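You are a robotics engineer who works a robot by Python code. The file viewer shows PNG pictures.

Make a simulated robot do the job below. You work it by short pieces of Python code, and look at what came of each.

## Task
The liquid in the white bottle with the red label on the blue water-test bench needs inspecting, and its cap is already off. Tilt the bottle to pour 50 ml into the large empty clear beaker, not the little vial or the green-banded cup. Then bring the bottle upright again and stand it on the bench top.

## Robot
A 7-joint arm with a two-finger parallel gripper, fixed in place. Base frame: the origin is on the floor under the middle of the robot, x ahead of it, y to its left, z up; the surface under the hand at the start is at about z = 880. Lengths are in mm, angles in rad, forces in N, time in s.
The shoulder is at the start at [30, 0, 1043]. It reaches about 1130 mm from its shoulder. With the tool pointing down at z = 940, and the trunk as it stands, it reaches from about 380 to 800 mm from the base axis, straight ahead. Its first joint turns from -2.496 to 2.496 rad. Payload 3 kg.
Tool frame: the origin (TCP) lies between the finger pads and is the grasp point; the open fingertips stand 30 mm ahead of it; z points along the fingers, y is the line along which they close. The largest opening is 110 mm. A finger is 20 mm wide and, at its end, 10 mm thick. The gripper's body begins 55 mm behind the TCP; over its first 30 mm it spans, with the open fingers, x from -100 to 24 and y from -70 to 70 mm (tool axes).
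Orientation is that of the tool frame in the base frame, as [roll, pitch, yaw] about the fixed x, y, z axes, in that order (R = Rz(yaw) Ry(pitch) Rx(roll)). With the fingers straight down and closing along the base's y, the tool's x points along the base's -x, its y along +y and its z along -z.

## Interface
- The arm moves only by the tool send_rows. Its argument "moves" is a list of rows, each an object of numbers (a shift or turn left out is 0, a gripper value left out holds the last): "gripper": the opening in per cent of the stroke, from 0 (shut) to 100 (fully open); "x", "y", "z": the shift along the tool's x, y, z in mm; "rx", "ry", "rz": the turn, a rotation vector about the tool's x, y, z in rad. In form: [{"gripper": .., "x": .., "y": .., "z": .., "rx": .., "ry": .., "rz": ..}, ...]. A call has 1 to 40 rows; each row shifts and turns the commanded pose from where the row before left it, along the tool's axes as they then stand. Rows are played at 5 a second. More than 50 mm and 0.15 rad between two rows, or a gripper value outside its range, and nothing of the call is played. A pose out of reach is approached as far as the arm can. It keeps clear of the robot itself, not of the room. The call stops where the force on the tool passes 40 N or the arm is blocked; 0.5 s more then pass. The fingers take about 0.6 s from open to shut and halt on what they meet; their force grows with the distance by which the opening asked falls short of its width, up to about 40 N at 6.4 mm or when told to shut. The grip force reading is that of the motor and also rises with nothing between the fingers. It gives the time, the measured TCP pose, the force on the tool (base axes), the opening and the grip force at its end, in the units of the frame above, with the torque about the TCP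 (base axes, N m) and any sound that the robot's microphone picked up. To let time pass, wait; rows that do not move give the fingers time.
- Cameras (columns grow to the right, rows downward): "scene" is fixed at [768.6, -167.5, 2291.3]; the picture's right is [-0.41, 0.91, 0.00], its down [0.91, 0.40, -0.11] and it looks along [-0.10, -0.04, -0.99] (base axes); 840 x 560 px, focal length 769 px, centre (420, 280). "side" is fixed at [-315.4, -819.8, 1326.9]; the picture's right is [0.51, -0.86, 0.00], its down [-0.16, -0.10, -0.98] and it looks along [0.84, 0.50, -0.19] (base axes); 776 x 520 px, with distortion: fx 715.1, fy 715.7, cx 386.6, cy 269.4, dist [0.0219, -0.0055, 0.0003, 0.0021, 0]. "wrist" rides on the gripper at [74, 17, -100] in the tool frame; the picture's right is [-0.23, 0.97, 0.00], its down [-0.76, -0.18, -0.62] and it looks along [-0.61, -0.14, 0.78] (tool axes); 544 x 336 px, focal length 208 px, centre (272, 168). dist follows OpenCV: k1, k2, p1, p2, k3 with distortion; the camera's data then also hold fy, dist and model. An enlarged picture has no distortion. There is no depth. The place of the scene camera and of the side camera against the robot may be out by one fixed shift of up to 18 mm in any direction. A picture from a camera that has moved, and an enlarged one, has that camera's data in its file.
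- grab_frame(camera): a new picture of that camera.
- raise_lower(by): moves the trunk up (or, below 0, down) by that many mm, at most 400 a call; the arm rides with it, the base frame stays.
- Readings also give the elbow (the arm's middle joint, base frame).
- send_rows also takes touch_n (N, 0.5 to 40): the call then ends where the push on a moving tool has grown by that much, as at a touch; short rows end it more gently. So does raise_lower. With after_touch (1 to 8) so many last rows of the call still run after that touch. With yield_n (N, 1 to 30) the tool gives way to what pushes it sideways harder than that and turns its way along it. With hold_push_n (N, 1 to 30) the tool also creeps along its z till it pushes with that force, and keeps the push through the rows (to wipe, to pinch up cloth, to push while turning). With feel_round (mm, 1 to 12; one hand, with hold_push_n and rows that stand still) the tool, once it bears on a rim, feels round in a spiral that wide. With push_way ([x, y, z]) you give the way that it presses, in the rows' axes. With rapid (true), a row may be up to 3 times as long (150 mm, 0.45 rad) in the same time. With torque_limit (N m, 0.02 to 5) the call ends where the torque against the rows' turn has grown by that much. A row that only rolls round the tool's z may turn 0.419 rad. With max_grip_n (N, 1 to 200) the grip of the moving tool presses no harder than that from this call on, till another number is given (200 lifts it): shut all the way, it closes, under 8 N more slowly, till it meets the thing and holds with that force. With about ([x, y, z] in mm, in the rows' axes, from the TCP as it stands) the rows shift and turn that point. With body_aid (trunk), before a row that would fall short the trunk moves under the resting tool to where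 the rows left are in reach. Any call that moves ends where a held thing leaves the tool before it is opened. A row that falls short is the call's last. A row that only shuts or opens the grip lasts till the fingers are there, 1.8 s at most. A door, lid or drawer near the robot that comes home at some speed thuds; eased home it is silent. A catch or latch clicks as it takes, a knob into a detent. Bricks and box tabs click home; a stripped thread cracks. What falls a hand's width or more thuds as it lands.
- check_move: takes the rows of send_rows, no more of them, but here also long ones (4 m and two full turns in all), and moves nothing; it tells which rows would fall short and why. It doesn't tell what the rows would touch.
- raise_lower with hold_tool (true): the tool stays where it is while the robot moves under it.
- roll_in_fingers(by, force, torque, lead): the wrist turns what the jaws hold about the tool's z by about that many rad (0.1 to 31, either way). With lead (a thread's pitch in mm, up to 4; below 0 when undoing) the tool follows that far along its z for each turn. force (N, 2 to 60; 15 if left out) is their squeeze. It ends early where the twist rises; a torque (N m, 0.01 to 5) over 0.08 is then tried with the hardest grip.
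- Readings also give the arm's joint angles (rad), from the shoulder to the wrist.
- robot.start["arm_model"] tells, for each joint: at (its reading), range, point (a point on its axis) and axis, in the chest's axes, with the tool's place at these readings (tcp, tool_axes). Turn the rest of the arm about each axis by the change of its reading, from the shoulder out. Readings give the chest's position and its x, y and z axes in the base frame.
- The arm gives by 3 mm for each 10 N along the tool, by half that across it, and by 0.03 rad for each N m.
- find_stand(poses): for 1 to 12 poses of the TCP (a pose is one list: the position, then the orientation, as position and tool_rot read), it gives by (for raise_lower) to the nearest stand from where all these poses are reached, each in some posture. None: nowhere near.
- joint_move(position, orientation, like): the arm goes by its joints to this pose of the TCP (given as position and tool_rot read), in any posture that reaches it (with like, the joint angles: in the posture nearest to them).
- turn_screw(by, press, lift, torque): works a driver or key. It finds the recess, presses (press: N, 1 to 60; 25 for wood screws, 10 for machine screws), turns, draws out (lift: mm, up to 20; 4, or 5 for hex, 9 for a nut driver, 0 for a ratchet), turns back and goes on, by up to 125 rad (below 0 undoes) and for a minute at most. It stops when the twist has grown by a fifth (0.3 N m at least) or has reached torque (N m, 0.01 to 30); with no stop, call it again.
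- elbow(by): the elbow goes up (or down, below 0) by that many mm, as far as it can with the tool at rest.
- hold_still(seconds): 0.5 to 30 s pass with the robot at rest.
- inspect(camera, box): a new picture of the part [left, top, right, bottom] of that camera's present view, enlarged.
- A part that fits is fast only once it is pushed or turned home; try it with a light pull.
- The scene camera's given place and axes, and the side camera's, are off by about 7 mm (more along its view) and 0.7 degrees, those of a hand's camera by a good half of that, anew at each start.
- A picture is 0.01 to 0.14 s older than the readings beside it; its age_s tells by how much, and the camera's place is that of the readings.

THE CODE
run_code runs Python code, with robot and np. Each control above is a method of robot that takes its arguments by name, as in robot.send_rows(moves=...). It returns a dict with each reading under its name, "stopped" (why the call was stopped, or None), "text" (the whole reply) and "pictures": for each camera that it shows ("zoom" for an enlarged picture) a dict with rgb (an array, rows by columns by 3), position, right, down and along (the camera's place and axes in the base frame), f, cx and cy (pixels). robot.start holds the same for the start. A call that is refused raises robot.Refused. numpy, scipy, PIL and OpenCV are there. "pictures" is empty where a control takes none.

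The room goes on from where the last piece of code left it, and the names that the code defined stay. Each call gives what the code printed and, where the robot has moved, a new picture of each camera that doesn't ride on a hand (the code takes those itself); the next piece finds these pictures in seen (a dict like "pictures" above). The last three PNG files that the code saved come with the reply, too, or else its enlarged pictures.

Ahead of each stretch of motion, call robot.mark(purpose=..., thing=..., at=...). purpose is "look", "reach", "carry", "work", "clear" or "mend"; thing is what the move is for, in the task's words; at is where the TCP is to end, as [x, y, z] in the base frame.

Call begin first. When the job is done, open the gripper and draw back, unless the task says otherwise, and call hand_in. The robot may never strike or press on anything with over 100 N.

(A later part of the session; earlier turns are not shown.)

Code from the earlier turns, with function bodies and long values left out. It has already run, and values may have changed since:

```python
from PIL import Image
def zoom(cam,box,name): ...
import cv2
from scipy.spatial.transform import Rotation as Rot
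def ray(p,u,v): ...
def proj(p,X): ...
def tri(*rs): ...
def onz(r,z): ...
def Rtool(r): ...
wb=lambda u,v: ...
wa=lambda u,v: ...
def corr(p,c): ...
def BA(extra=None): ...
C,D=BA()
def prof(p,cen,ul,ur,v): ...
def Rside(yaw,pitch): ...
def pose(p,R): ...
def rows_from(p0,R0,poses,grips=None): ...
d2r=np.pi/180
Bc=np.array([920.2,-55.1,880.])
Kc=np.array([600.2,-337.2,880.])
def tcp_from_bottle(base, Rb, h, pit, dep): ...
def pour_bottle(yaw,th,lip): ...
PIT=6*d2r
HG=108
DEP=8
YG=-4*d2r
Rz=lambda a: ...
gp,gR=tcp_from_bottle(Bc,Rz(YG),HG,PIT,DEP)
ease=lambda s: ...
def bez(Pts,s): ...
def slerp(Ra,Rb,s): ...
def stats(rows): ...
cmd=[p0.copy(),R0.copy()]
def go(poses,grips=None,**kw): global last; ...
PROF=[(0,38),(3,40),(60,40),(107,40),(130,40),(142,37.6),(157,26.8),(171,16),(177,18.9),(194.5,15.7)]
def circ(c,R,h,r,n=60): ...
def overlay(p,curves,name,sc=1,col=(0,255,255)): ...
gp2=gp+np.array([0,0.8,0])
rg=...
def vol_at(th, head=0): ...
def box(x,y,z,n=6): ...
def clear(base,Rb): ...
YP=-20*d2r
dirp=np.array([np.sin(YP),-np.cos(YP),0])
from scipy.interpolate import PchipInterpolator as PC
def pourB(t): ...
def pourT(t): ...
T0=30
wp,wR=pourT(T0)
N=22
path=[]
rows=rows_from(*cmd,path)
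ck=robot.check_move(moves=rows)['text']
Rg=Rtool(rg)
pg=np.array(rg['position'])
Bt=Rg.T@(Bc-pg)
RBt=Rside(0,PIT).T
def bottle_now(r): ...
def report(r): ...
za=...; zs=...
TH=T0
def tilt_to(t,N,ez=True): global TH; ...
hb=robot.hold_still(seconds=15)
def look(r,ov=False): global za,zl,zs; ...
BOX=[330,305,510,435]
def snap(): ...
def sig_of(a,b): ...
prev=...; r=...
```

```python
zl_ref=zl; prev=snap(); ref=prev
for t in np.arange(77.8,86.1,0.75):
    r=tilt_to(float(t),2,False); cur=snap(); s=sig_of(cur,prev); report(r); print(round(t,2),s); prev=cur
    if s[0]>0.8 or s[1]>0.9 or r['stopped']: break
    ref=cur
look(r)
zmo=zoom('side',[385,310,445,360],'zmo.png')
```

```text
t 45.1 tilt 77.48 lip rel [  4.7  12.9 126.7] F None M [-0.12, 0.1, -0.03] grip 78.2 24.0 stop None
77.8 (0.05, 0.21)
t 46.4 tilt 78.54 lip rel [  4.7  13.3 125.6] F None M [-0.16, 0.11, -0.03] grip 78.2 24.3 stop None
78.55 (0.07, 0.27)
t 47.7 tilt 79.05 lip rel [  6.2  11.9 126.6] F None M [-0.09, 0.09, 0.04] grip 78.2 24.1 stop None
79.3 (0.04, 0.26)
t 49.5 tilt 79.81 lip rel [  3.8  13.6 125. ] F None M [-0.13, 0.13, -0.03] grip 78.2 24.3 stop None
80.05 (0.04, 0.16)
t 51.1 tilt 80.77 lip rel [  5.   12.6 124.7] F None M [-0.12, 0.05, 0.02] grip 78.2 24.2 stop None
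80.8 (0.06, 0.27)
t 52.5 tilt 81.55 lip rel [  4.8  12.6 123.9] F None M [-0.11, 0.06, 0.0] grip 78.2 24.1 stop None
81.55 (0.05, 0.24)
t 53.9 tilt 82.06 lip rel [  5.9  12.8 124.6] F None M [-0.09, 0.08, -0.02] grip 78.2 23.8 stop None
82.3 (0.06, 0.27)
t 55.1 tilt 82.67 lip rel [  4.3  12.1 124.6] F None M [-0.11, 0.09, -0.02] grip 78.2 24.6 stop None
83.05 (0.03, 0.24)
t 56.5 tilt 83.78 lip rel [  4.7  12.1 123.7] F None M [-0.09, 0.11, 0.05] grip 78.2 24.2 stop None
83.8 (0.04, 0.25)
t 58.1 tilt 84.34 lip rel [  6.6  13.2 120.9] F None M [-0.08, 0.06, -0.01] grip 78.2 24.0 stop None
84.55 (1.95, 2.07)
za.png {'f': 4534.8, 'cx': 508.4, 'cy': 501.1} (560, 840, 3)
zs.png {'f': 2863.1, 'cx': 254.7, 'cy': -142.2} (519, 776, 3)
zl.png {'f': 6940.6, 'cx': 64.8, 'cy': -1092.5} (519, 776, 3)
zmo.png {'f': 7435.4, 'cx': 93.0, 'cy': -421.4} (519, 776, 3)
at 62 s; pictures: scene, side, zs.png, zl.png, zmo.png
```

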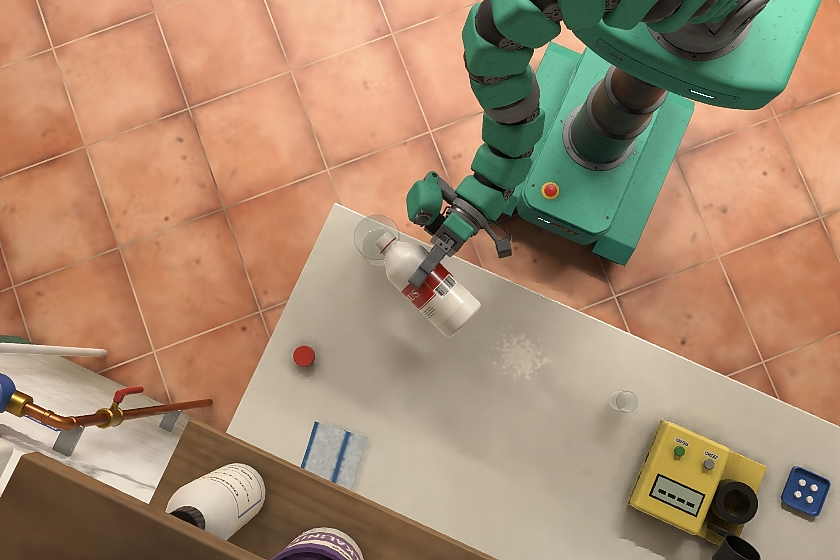

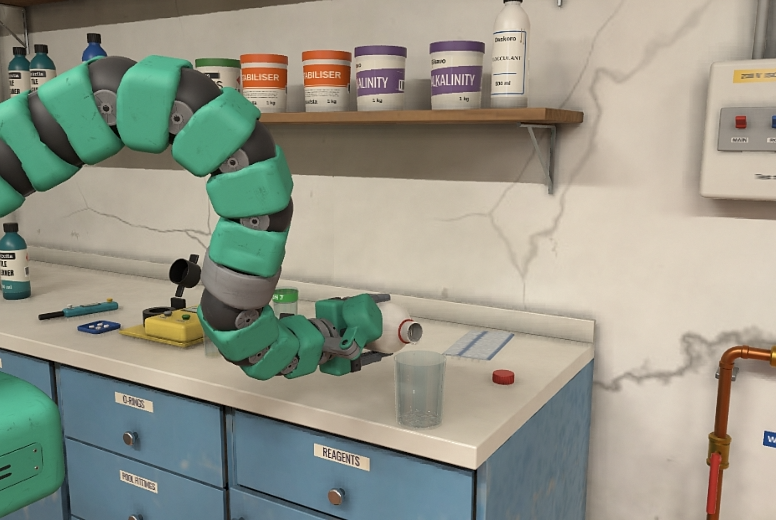

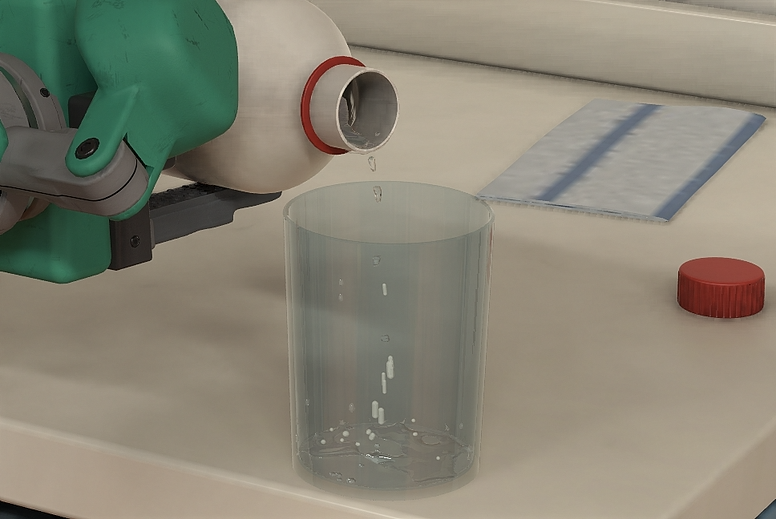

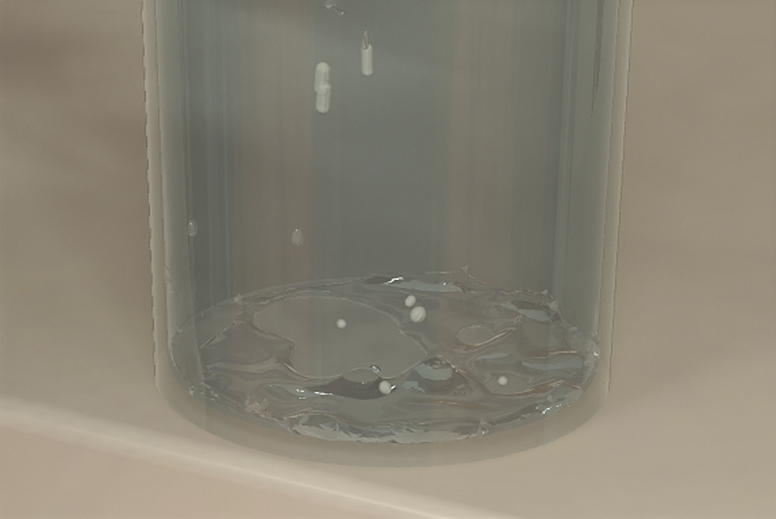

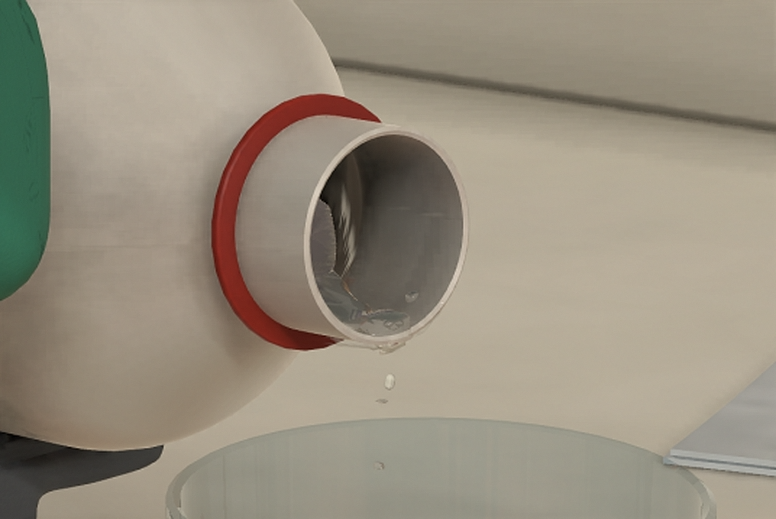

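```python
for sh,dz in((0,0),(6,0),(6,2),(8,3)):
    b,Rb=pourB(85.5); print(sh,dz,clear(b+dirp*sh+[0,0,dz],Rb))
r=robot.hold_still(seconds=4); report(r)
def look2():
    global zs,zl
    zs=snap(); Image.fromarray(zs['rgb']).save('zs.png')
    zl=robot.inspect(camera='side',box=[380,383,460,435])['pictures']['zoom']; zl['cam']='side'; Image.fromarray(zl['rgb']).save('zl.png')
look2()
q=corr(zl,C)
for h in (0,2,3,4,8,12,16,17,18):
    uv=proj(q,circ(Kc,np.eye(3),h,34.1+0.04*(h-3),720)); print(h,uv.min(0).round(1),uv.max(0).round(1))
```

```text
0 0 [10. 80. 34. 57.]
6 0 [ 6. 80. 34. 57.]
6 2 [ 8. 82. 35. 59.]
8 3 [ 7. 83. 36. 60.]
t 70.5 tilt 84.42 lip rel [  5.8  10.6 121.2] F [-0.02, 0.04, -4.11] M [-0.1, 0.11, -0.03] grip 78.2 24.1 stop None
0 [167.3 289.5] [597.6 460.4]
2 [166.8 277.8] [598.4 448.4]
3 [166.6 271.9] [598.7 442.3]
4 [166.4 266. ] [599.1 436.3]
8 [165.5 242.4] [600.6 412.2]
12 [164.6 218.8] [602. 388.]
16 [163.7 195.1] [603.5 363.8]
17 [163.5 189.2] [603.8 357.7]
18 [163.3 183.3] [604.2 351.6]
at 72 s; pictures: scene, side, zs.png, zl.png
```

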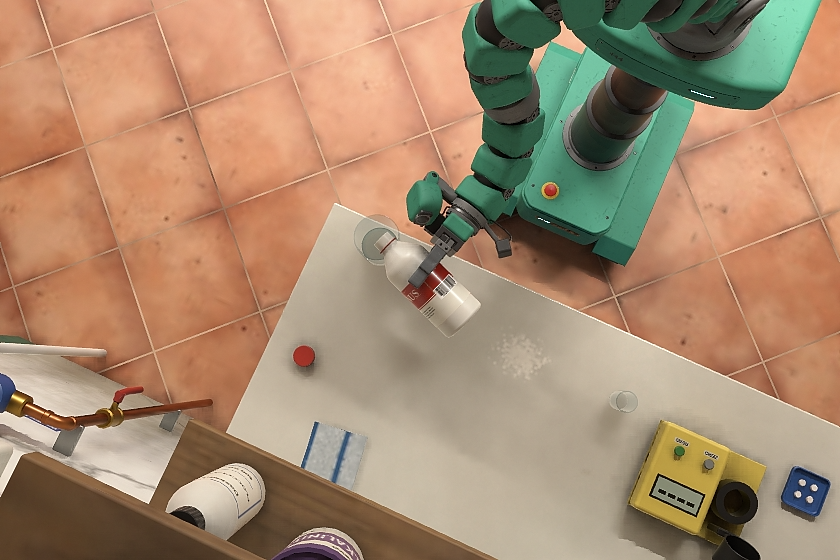

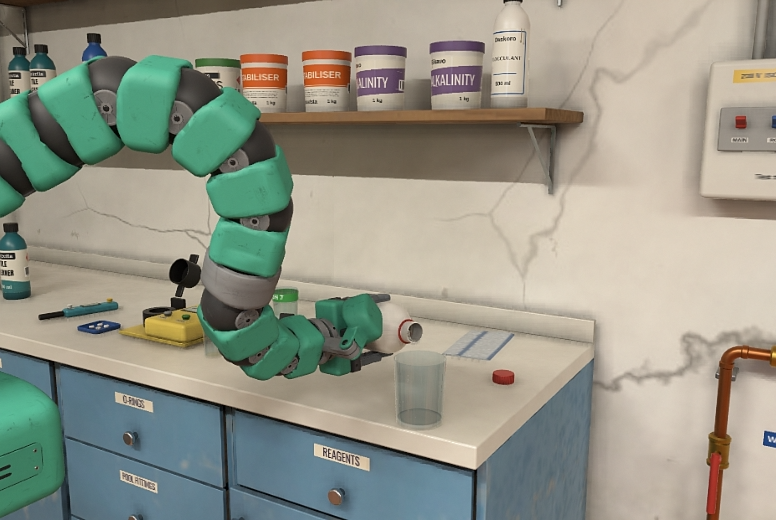

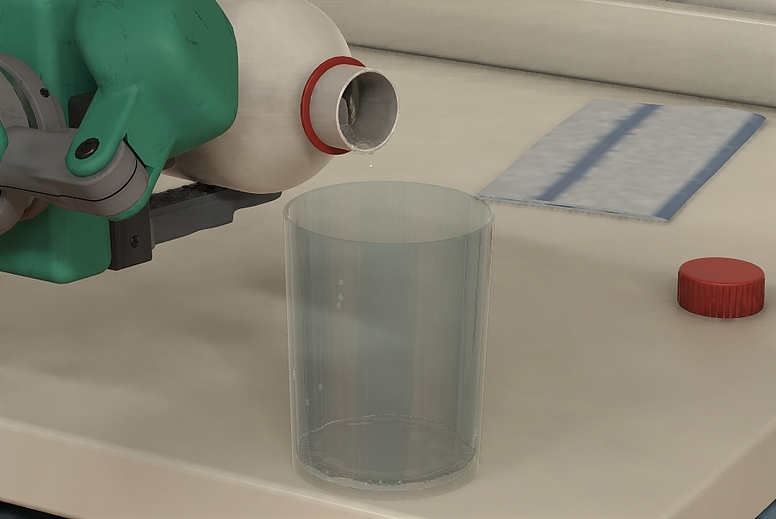

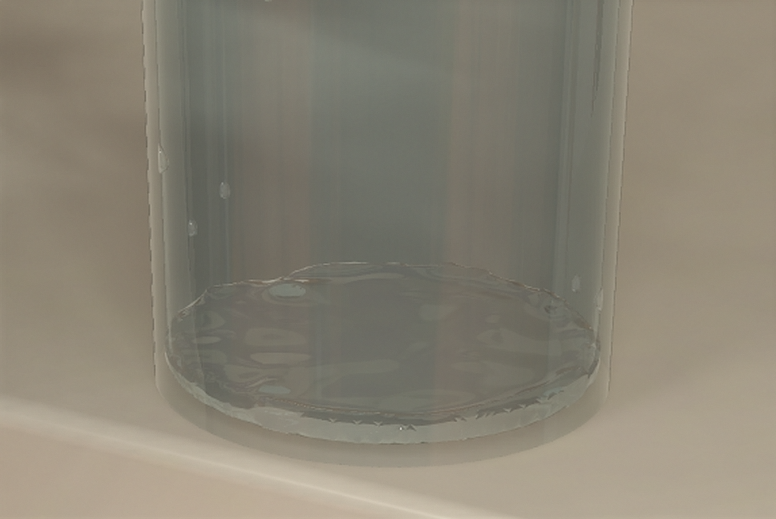

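```python
r=tilt_to(85.6,4,False); report(r)
z=snap(); Image.fromarray(z['rgb']).save('zflow.png')
r=robot.hold_still(seconds=6); report(r)
look2()
```

```text
t 76.0 tilt 85.44 lip rel [  5.9  11.2 119.9] F None M [-0.11, 0.09, 0.0] grip 78.2 24.4 stop None
t 83.2 tilt 85.44 lip rel [  5.8  11.2 120.1] F [0.09, 0.09, -3.84] M [-0.1, 0.08, 0.03] grip 78.1 23.6 stop None
at 85 s; pictures: scene, side, zflow.png, zs.png, zl.png
```

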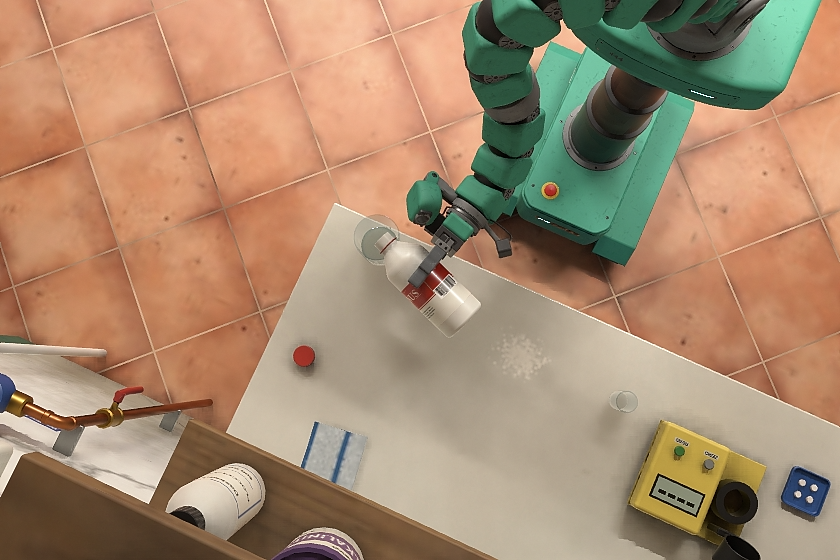

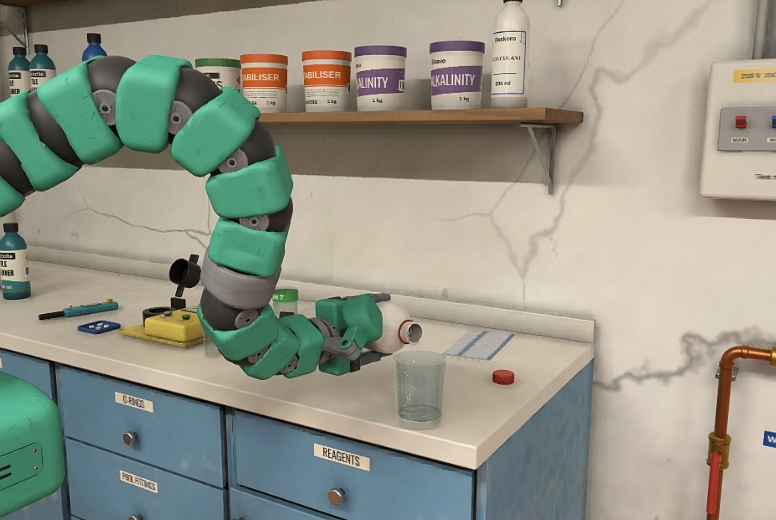

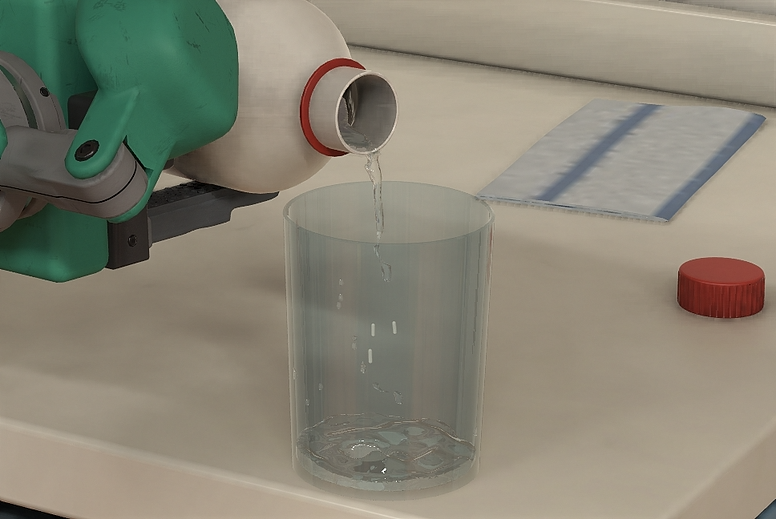

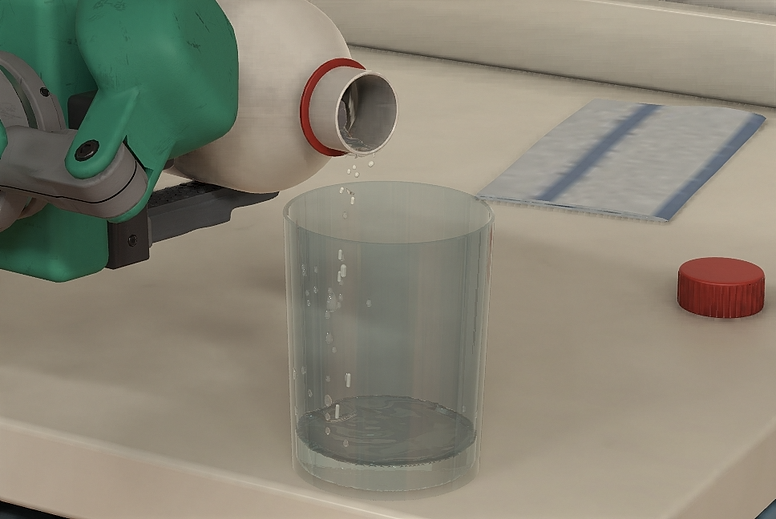

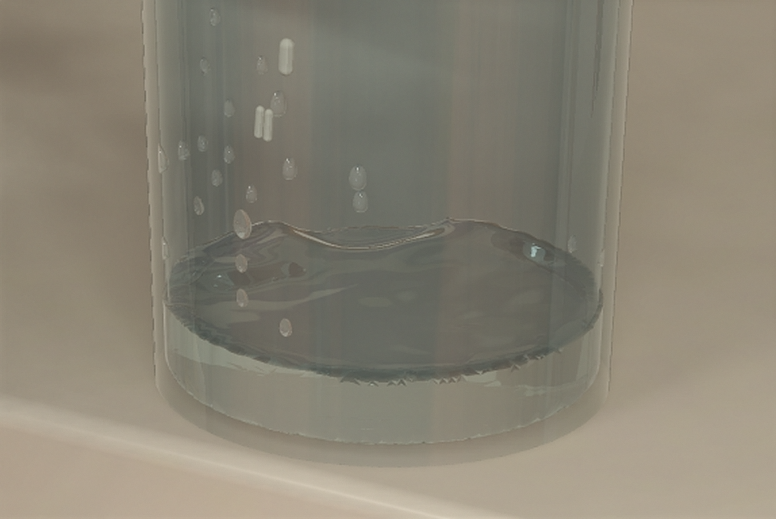

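```python
r=robot.hold_still(seconds=5); report(r)
look2()
def level_img(z,name='zl2.png'):
    im=z['rgb'].astype(np.float32); im=np.clip((im-115)*2.4+125,0,255).astype(np.uint8); im=np.ascontiguousarray(im)
    q=corr(z,C)
    for ml,col in((40,(255,255,0)),(50,(0,255,0)),(60,(255,0,0))):
        h=ml*1000/(np.pi*34.4**2)
        for u,v in proj(q,circ(Kc,np.eye(3),2.7+h,34.1+0.04*h,48)): cv2.circle(im,(int(round(u)),int(round(v))),1,col,-1)
    Image.fromarray(im).save(name)
level_img(zl)
```

```text
t 94.6 tilt 85.44 lip rel [  5.8  11.2 120.1] F [-0.04, 0.03, -3.67] M [-0.05, 0.06, -0.01] grip 78.1 23.7 stop None
at 96 s; pictures: scene, side, zs.png, zl.png, zl2.png
```

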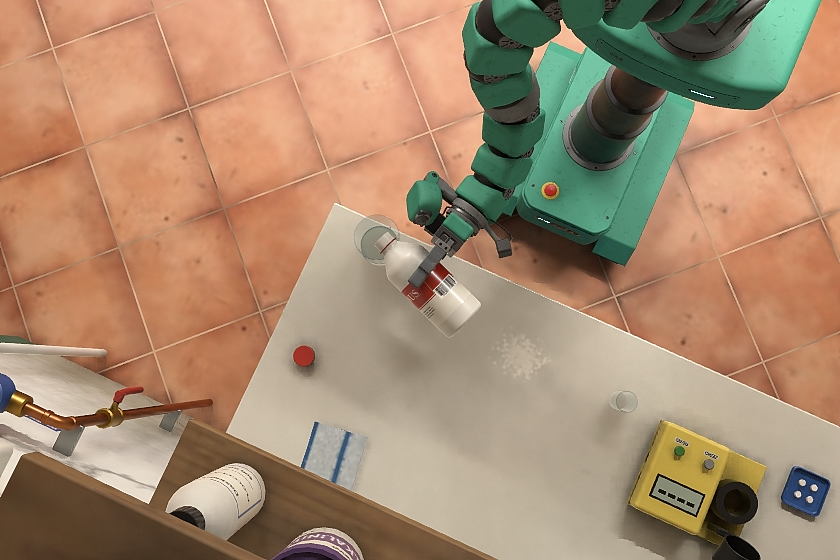

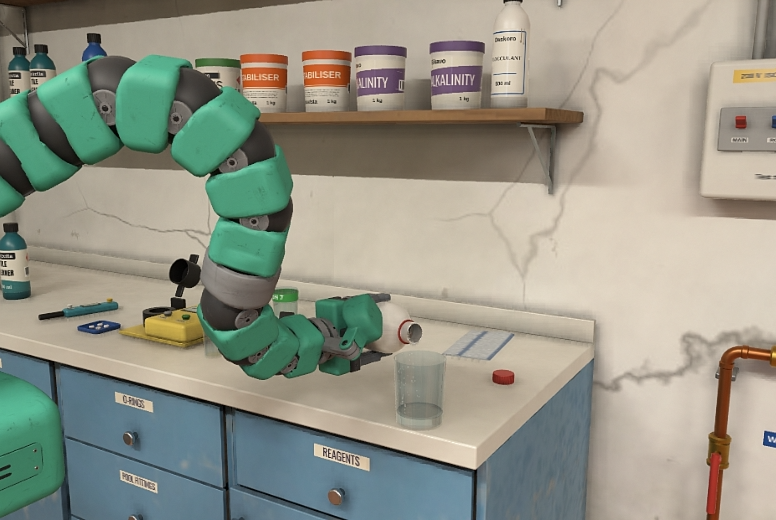

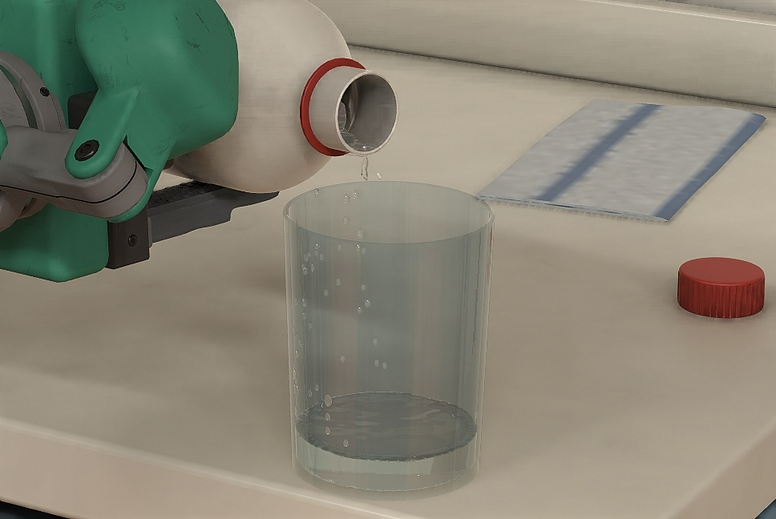

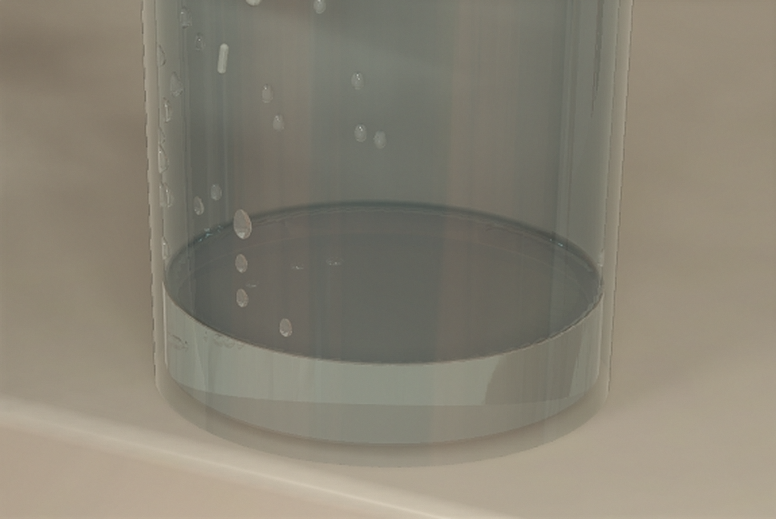

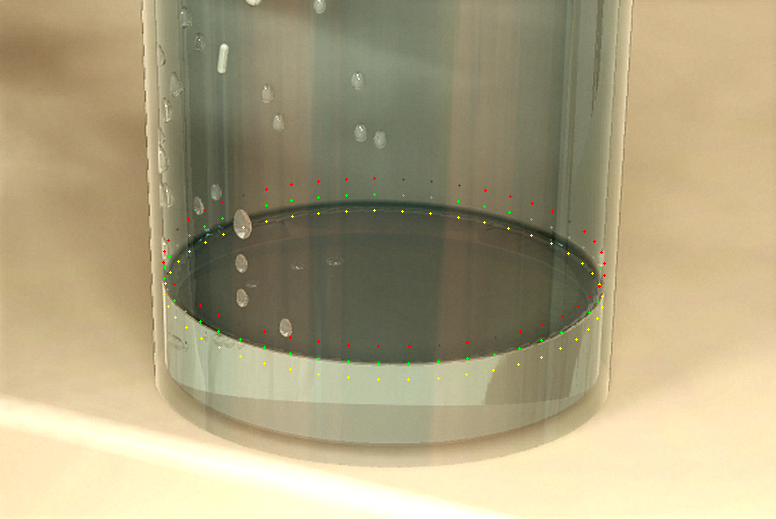

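```python
r=robot.hold_still(seconds=6); report(r)
look2(); level_img(zl)
```

```text
t 107.0 tilt 85.44 lip rel [  5.8  11.2 120.1] F [-0.05, 0.03, -3.66] M [-0.09, 0.07, 0.0] grip 78.1 23.7 stop None
at 109 s; pictures: scene, side, zs.png, zl.png, zl2.png
```

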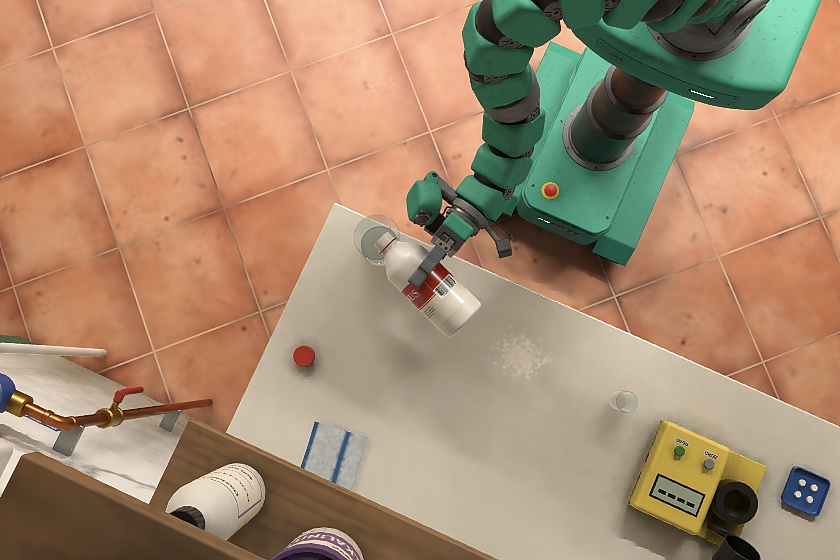

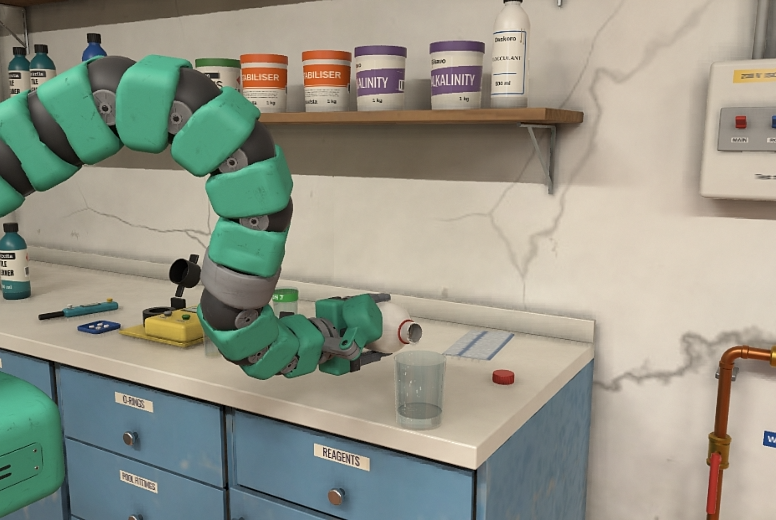

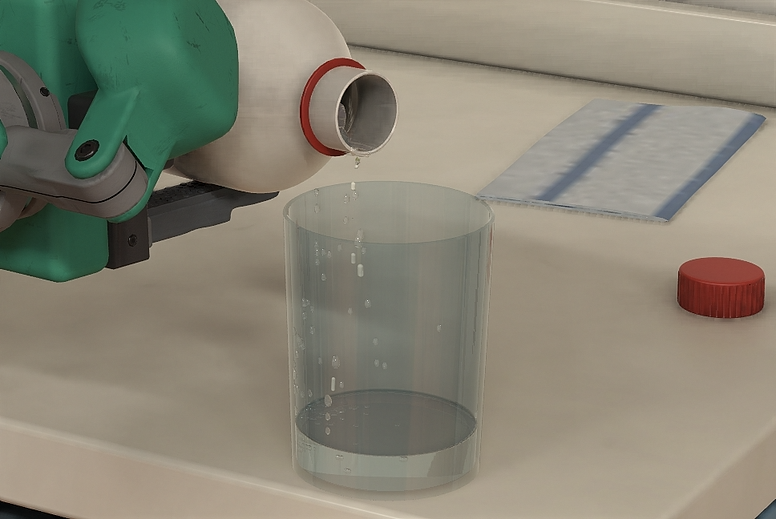

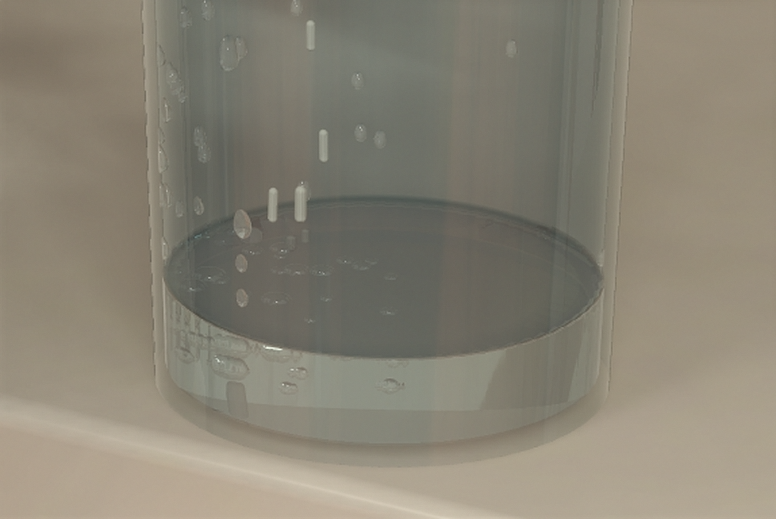

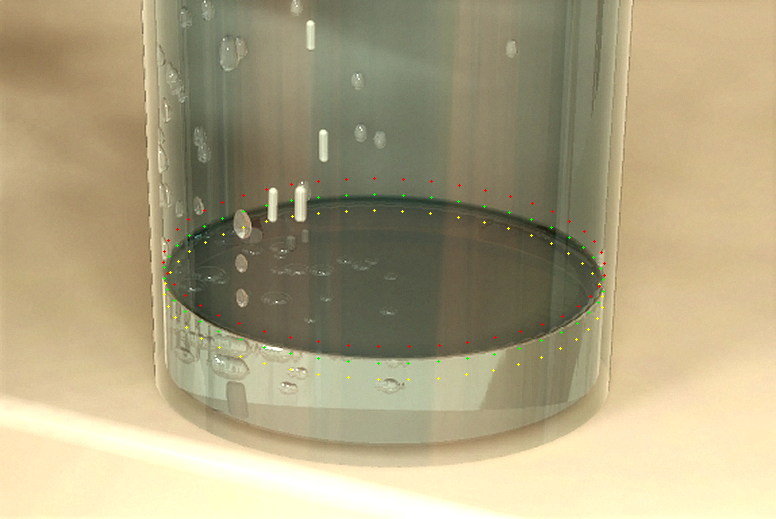

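```python
robot.mark(purpose='work',thing='white bottle with the red label: tilt back to end the pour',at=[float(a) for a in pourT(66)[0]])
r=tilt_to(66,9); report(r)
ha=robot.hold_still(seconds=10); report(ha)
look2(); level_img(zl)
```

```text
t 110.8 tilt 65.9 lip rel [  5.1  14.4 137.1] F None M [-0.15, 0.08, 0.08] grip 78.1 24.2 stop None
t 120.8 tilt 65.9 lip rel [  5.2  14.4 137.2] F [0.02, 0.05, -3.64] M [-0.12, 0.09, -0.01] grip 78.1 23.6 stop None
at 121 s; pictures: scene, side, zs.png, zl.png, zl2.png
```

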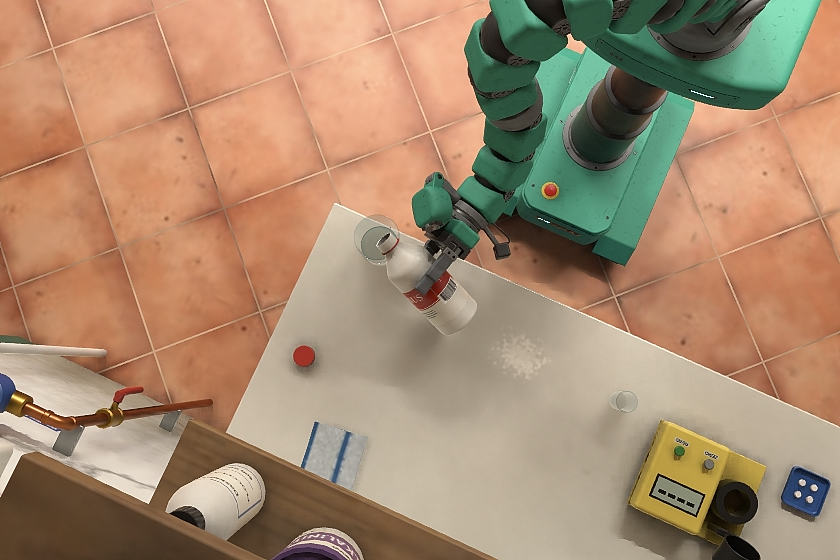

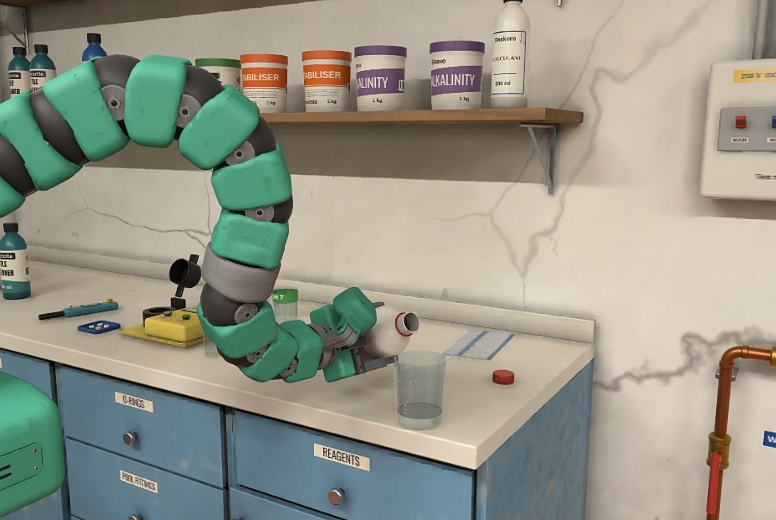

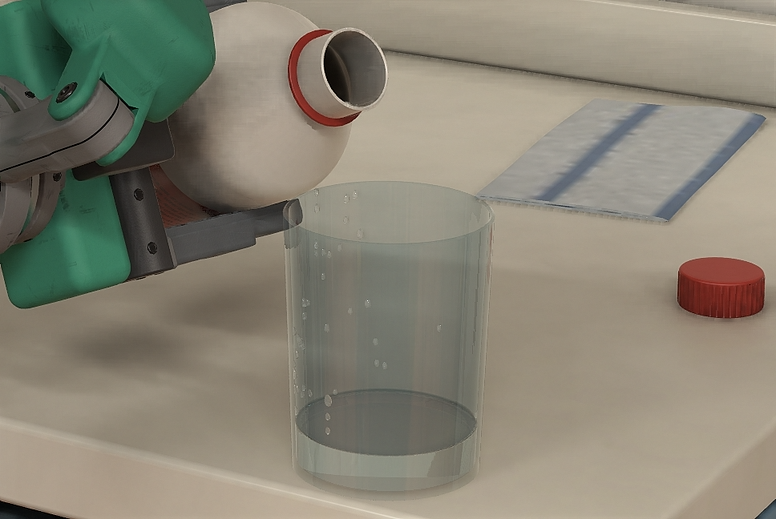

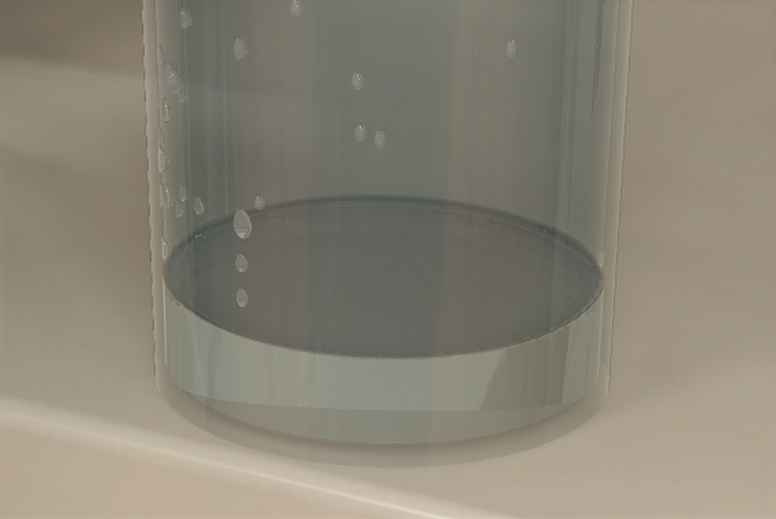

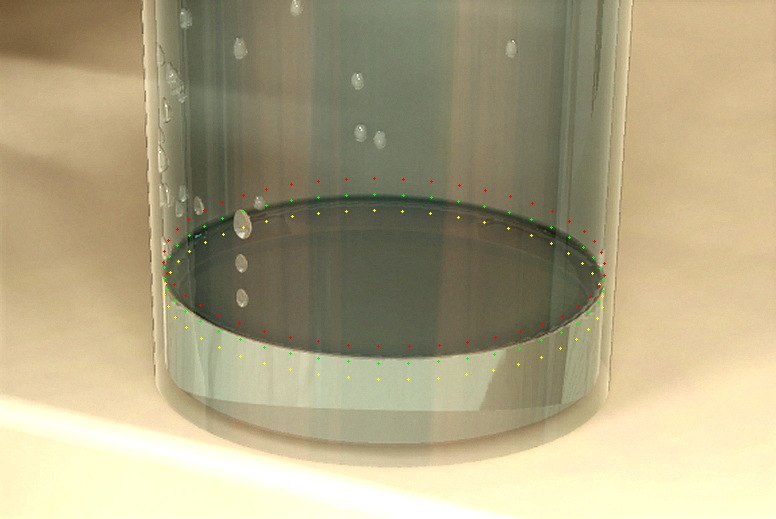

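```python
s0,_=pourT(66); end=gp2+[0,0,7]
N=26; path=[]; cl=[]
for i in range(1,N+1):
    u=i/N; s=ease(u)
    p=bez([s0,s0+[30,70,75],end+[-10,-5,75],end],s)
    t=66*d2r*(1-ease(min(u/0.72,1)))
    Rb=Rz(YP+(YG-YP)*ease(s))@Rot.from_euler('x',t).as_matrix()
    path.append((p,Rb@Rside(0,PIT))); cl.append(clear(p-Rb@np.array([-DEP,0,HG]),Rb))
cl=np.array(cl); print(cl.T)
rows=rows_from(*cmd,path); print(stats(rows)); ck=robot.check_move(moves=rows)['text']; print(ck)
if 'every row' in ck and cl[:,0].min()>=8 and cl[:20,1].min()>20:
    robot.mark(purpose='carry',thing='white bottle with the red label',at=[float(a) for a in gp2])
    r=go(path); print(r['text'])
    b,Rb=bottle_now(r); print(b,Rb[:,2])
    za=zoom('scene',[390,400,550,540],'za.png'); za['cam']='scene'
    zs=zoom('side',[270,235,440,360],'zs.png'); zs['cam']='side'
    cs=[circ(b,np.eye(3),h,r_) for h,r_ in PROF if h in(0,130,194.5)]
    overlay(za,cs,'za.png');overlay(zs,cs,'zs.png')
```

```text
[[ 11.  15.  22.  31.  44.  59.  76.  95. 117. 140. 164. 188. 212. 234. 255. 275. 292. 307. 320. 330. 337. 342. 345. 346. 347. 347.]
 [ 36.  37.  38.  40.  41.  43.  45.  48.  50.  52.  54.  56.  57.  58.  57.  55.  51.  46.  40.  33.  27.  20.  15.  11.   8.   7.]
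 [ 30.  31.  34.  36.  38.  42.  51.  64.  81. 100. 118. 134. 149. 164. 180. 196. 207. 211. 214. 216. 218. 219. 220. 220. 221. 221.]
 [ 43.  46.  51.  58.  65.  74.  83.  86.  87.  88.  88.  88.  86.  84.  82.  78.  73.  67.  61.  54.  48.  41.  36.  32.  29.  28.]]
(np.float64(26.429174049288363), np.float64(0.0941111383693628))
every row is in reach
t: 126.9
position: [911.8, -55.9, 996.8]
tool_rot: [3.108, 1.467, 3.034]
force: [-0.2, 0.3, -3.3]
moment: [0.0, 0.05, 0.01]
grip_width: 78.1
gripper_force: 23.9
joint angles: [0.056, 0.45, 0.003, 0.302, 0.016, -0.295, -0.007]
elbow: [521.9, -27.7, 1204.8]
joints allow a turn about the tool's z of: [2.967, -2.967]
trunk travel left (down, up): [-421.0, 69.0]
chest position: [0.4, 0.4, 1127.4]
chest axes: [[1.0, 0.0, -0.001], [0.0, 1.0, 0.0001], [0.001, -0.0001, 1.0]]
[919.452 -56.285 887.408] [-0.001 -0.003  1.   ]
za.png {'f': 3077.2, 'cx': 220.0, 'cy': -480.0} (560, 840, 3)
zs.png {'f': 2976.1, 'cx': 519.5, 'cy': 142.8} (519, 776, 3)
at 127 s; pictures: scene, side, za.png, zs.png
```

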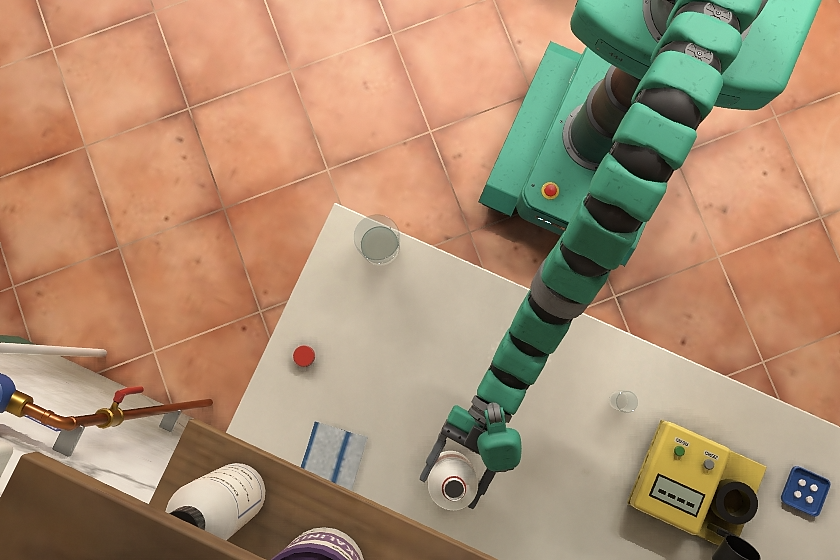

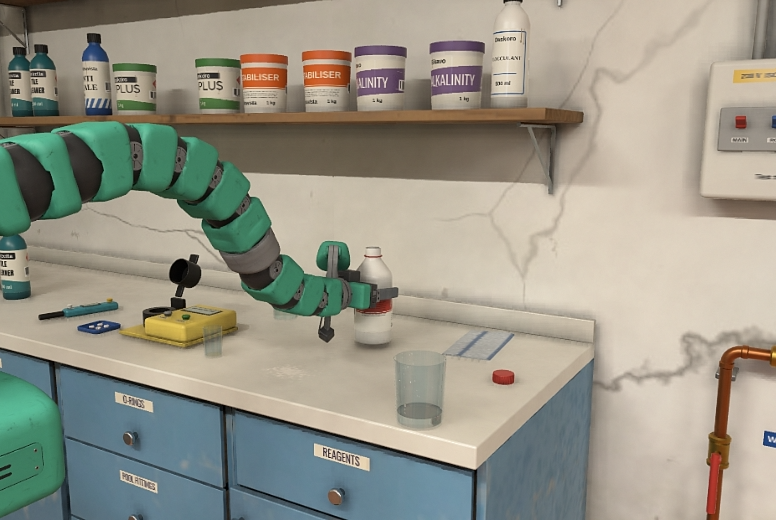

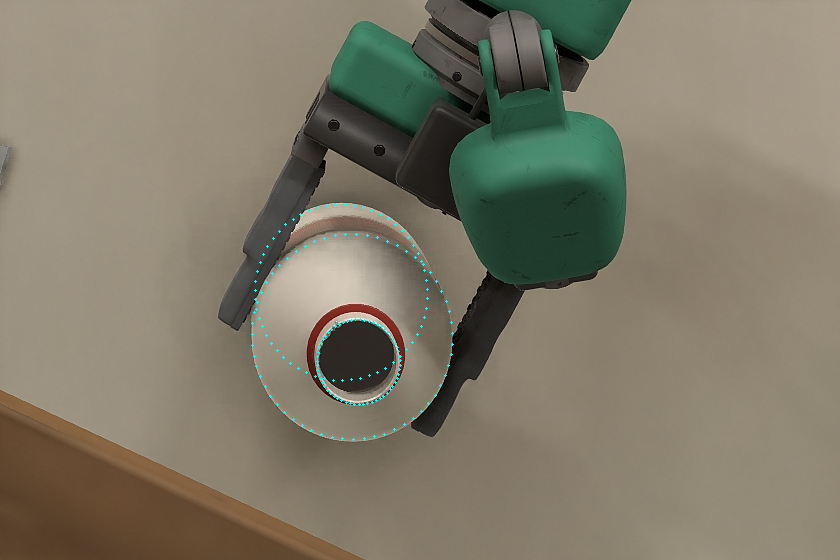

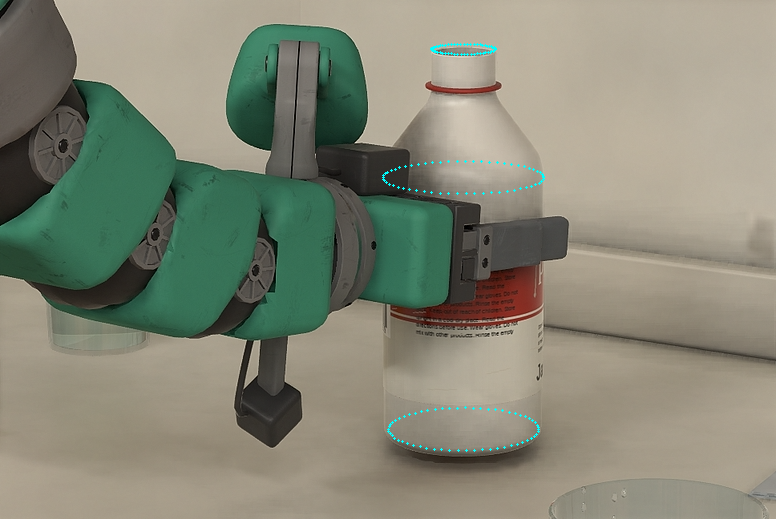

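```python
r=go([(end-[0,0,d],gR) for d in (2.5,5,6.5,7.7,8.7,9.7)],touch_n=3.5); print(r['text'])
r=robot.hold_still(seconds=0.6); print(r['position'],r['mean force'])
```

```text
t: 128.6
position: [912.0, -56.2, 989.0]
tool_rot: [3.129, 1.466, 3.056]
force: [0.0, 0.1, 0.1]
moment: [0.04, -0.01, -0.01]
grip_width: 78.1
gripper_force: 24.6
joint angles: [0.056, 0.457, 0.003, 0.298, 0.016, -0.295, -0.009]
elbow: [522.2, -28.8, 1199.2]
joints allow a turn about the tool's z of: [2.967, -2.967]
trunk travel left (down, up): [-421.0, 69.0]
chest position: [0.3, 0.5, 1127.4]
chest axes: [[1.0, 0.0, -0.0009], [0.0, 1.0, 0.0], [0.0009, 0.0, 1.0]]
stopped in row 6: the force on the tool changed by as much as was asked; the commanded pose now lies on the row's line, as far along as the tool got
[911.9, -56.2, 989.0] [0.63, 0.54, -0.63]
at 129 s; pictures: scene, side
```

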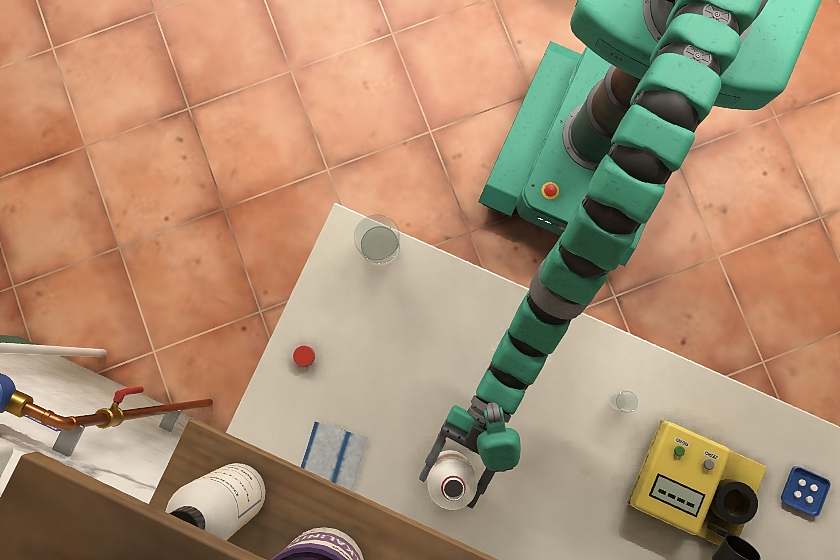

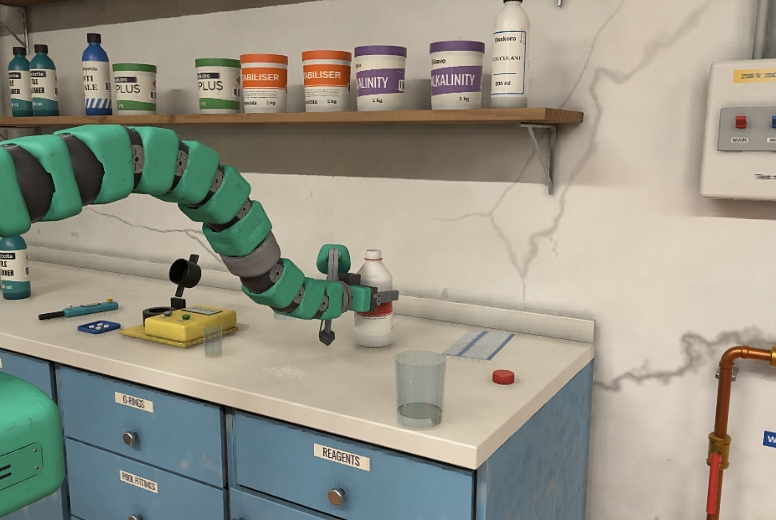

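```python
a0=cmd[0].copy(); Rn=cmd[1]; zt=Rn[:,2]
fin=a0-zt*180+[0,0,55]
N=10; path=[(bez([a0,a0-zt*90,a0-zt*150+[0,0,15],fin],ease(i/N)),Rn) for i in range(1,N+1)]
print(robot.check_move(moves=rows_from(*cmd,path))['text'])
robot.mark(purpose='clear',thing='white bottle with the red label',at=[float(a) for a in fin])
r=robot.send_rows(moves=[{'gripper':100}]); print(r['grip_width'],r['position'])
if r['grip_width']>105:
    r=go(path); print(r['text'])
z=zoom('side',[310,235,530,450],'f1.png')
z=zoom('scene',[325,190,475,300],'f2.png')
zl=zoom('side',[380,383,460,435],'f3.png'); zl['cam']='side'; level_img(zl,'f3.png')
```

```text
every row is in reach
110.3 [911.6, -55.6, 990.0]
t: 132.5
position: [733.1, -42.9, 1063.9]
tool_rot: [3.13, 1.464, 3.058]
force: [-0.6, -0.4, 0.1]
moment: [0.01, -0.01, -0.01]
grip_width: 110.3
gripper_force: 0.1
joint angles: [0.051, 0.29, 0.005, 0.552, 0.017, -0.464, -0.005]
elbow: [431.8, -22.4, 1320.5]
joints allow a turn about the tool's z of: [3.665, -3.665]
trunk travel left (down, up): [-421.0, 69.0]
chest position: [0.2, 0.5, 1127.4]
chest axes: [[1.0, 0.0, -0.0008], [0.0, 1.0, 0.0], [0.0008, 0.0, 1.0]]
f1.png {'f': 1731.5, 'cx': 307.4, 'cy': 83.0} (519, 776, 3)
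f2.png {'f': 3916.4, 'cx': 521.8, 'cy': 458.2} (560, 840, 3)
f3.png {'f': 6940.6, 'cx': 64.8, 'cy': -1092.5} (519, 776, 3)
at 132 s; pictures: scene, side, f1.png, f2.png, f3.png
```

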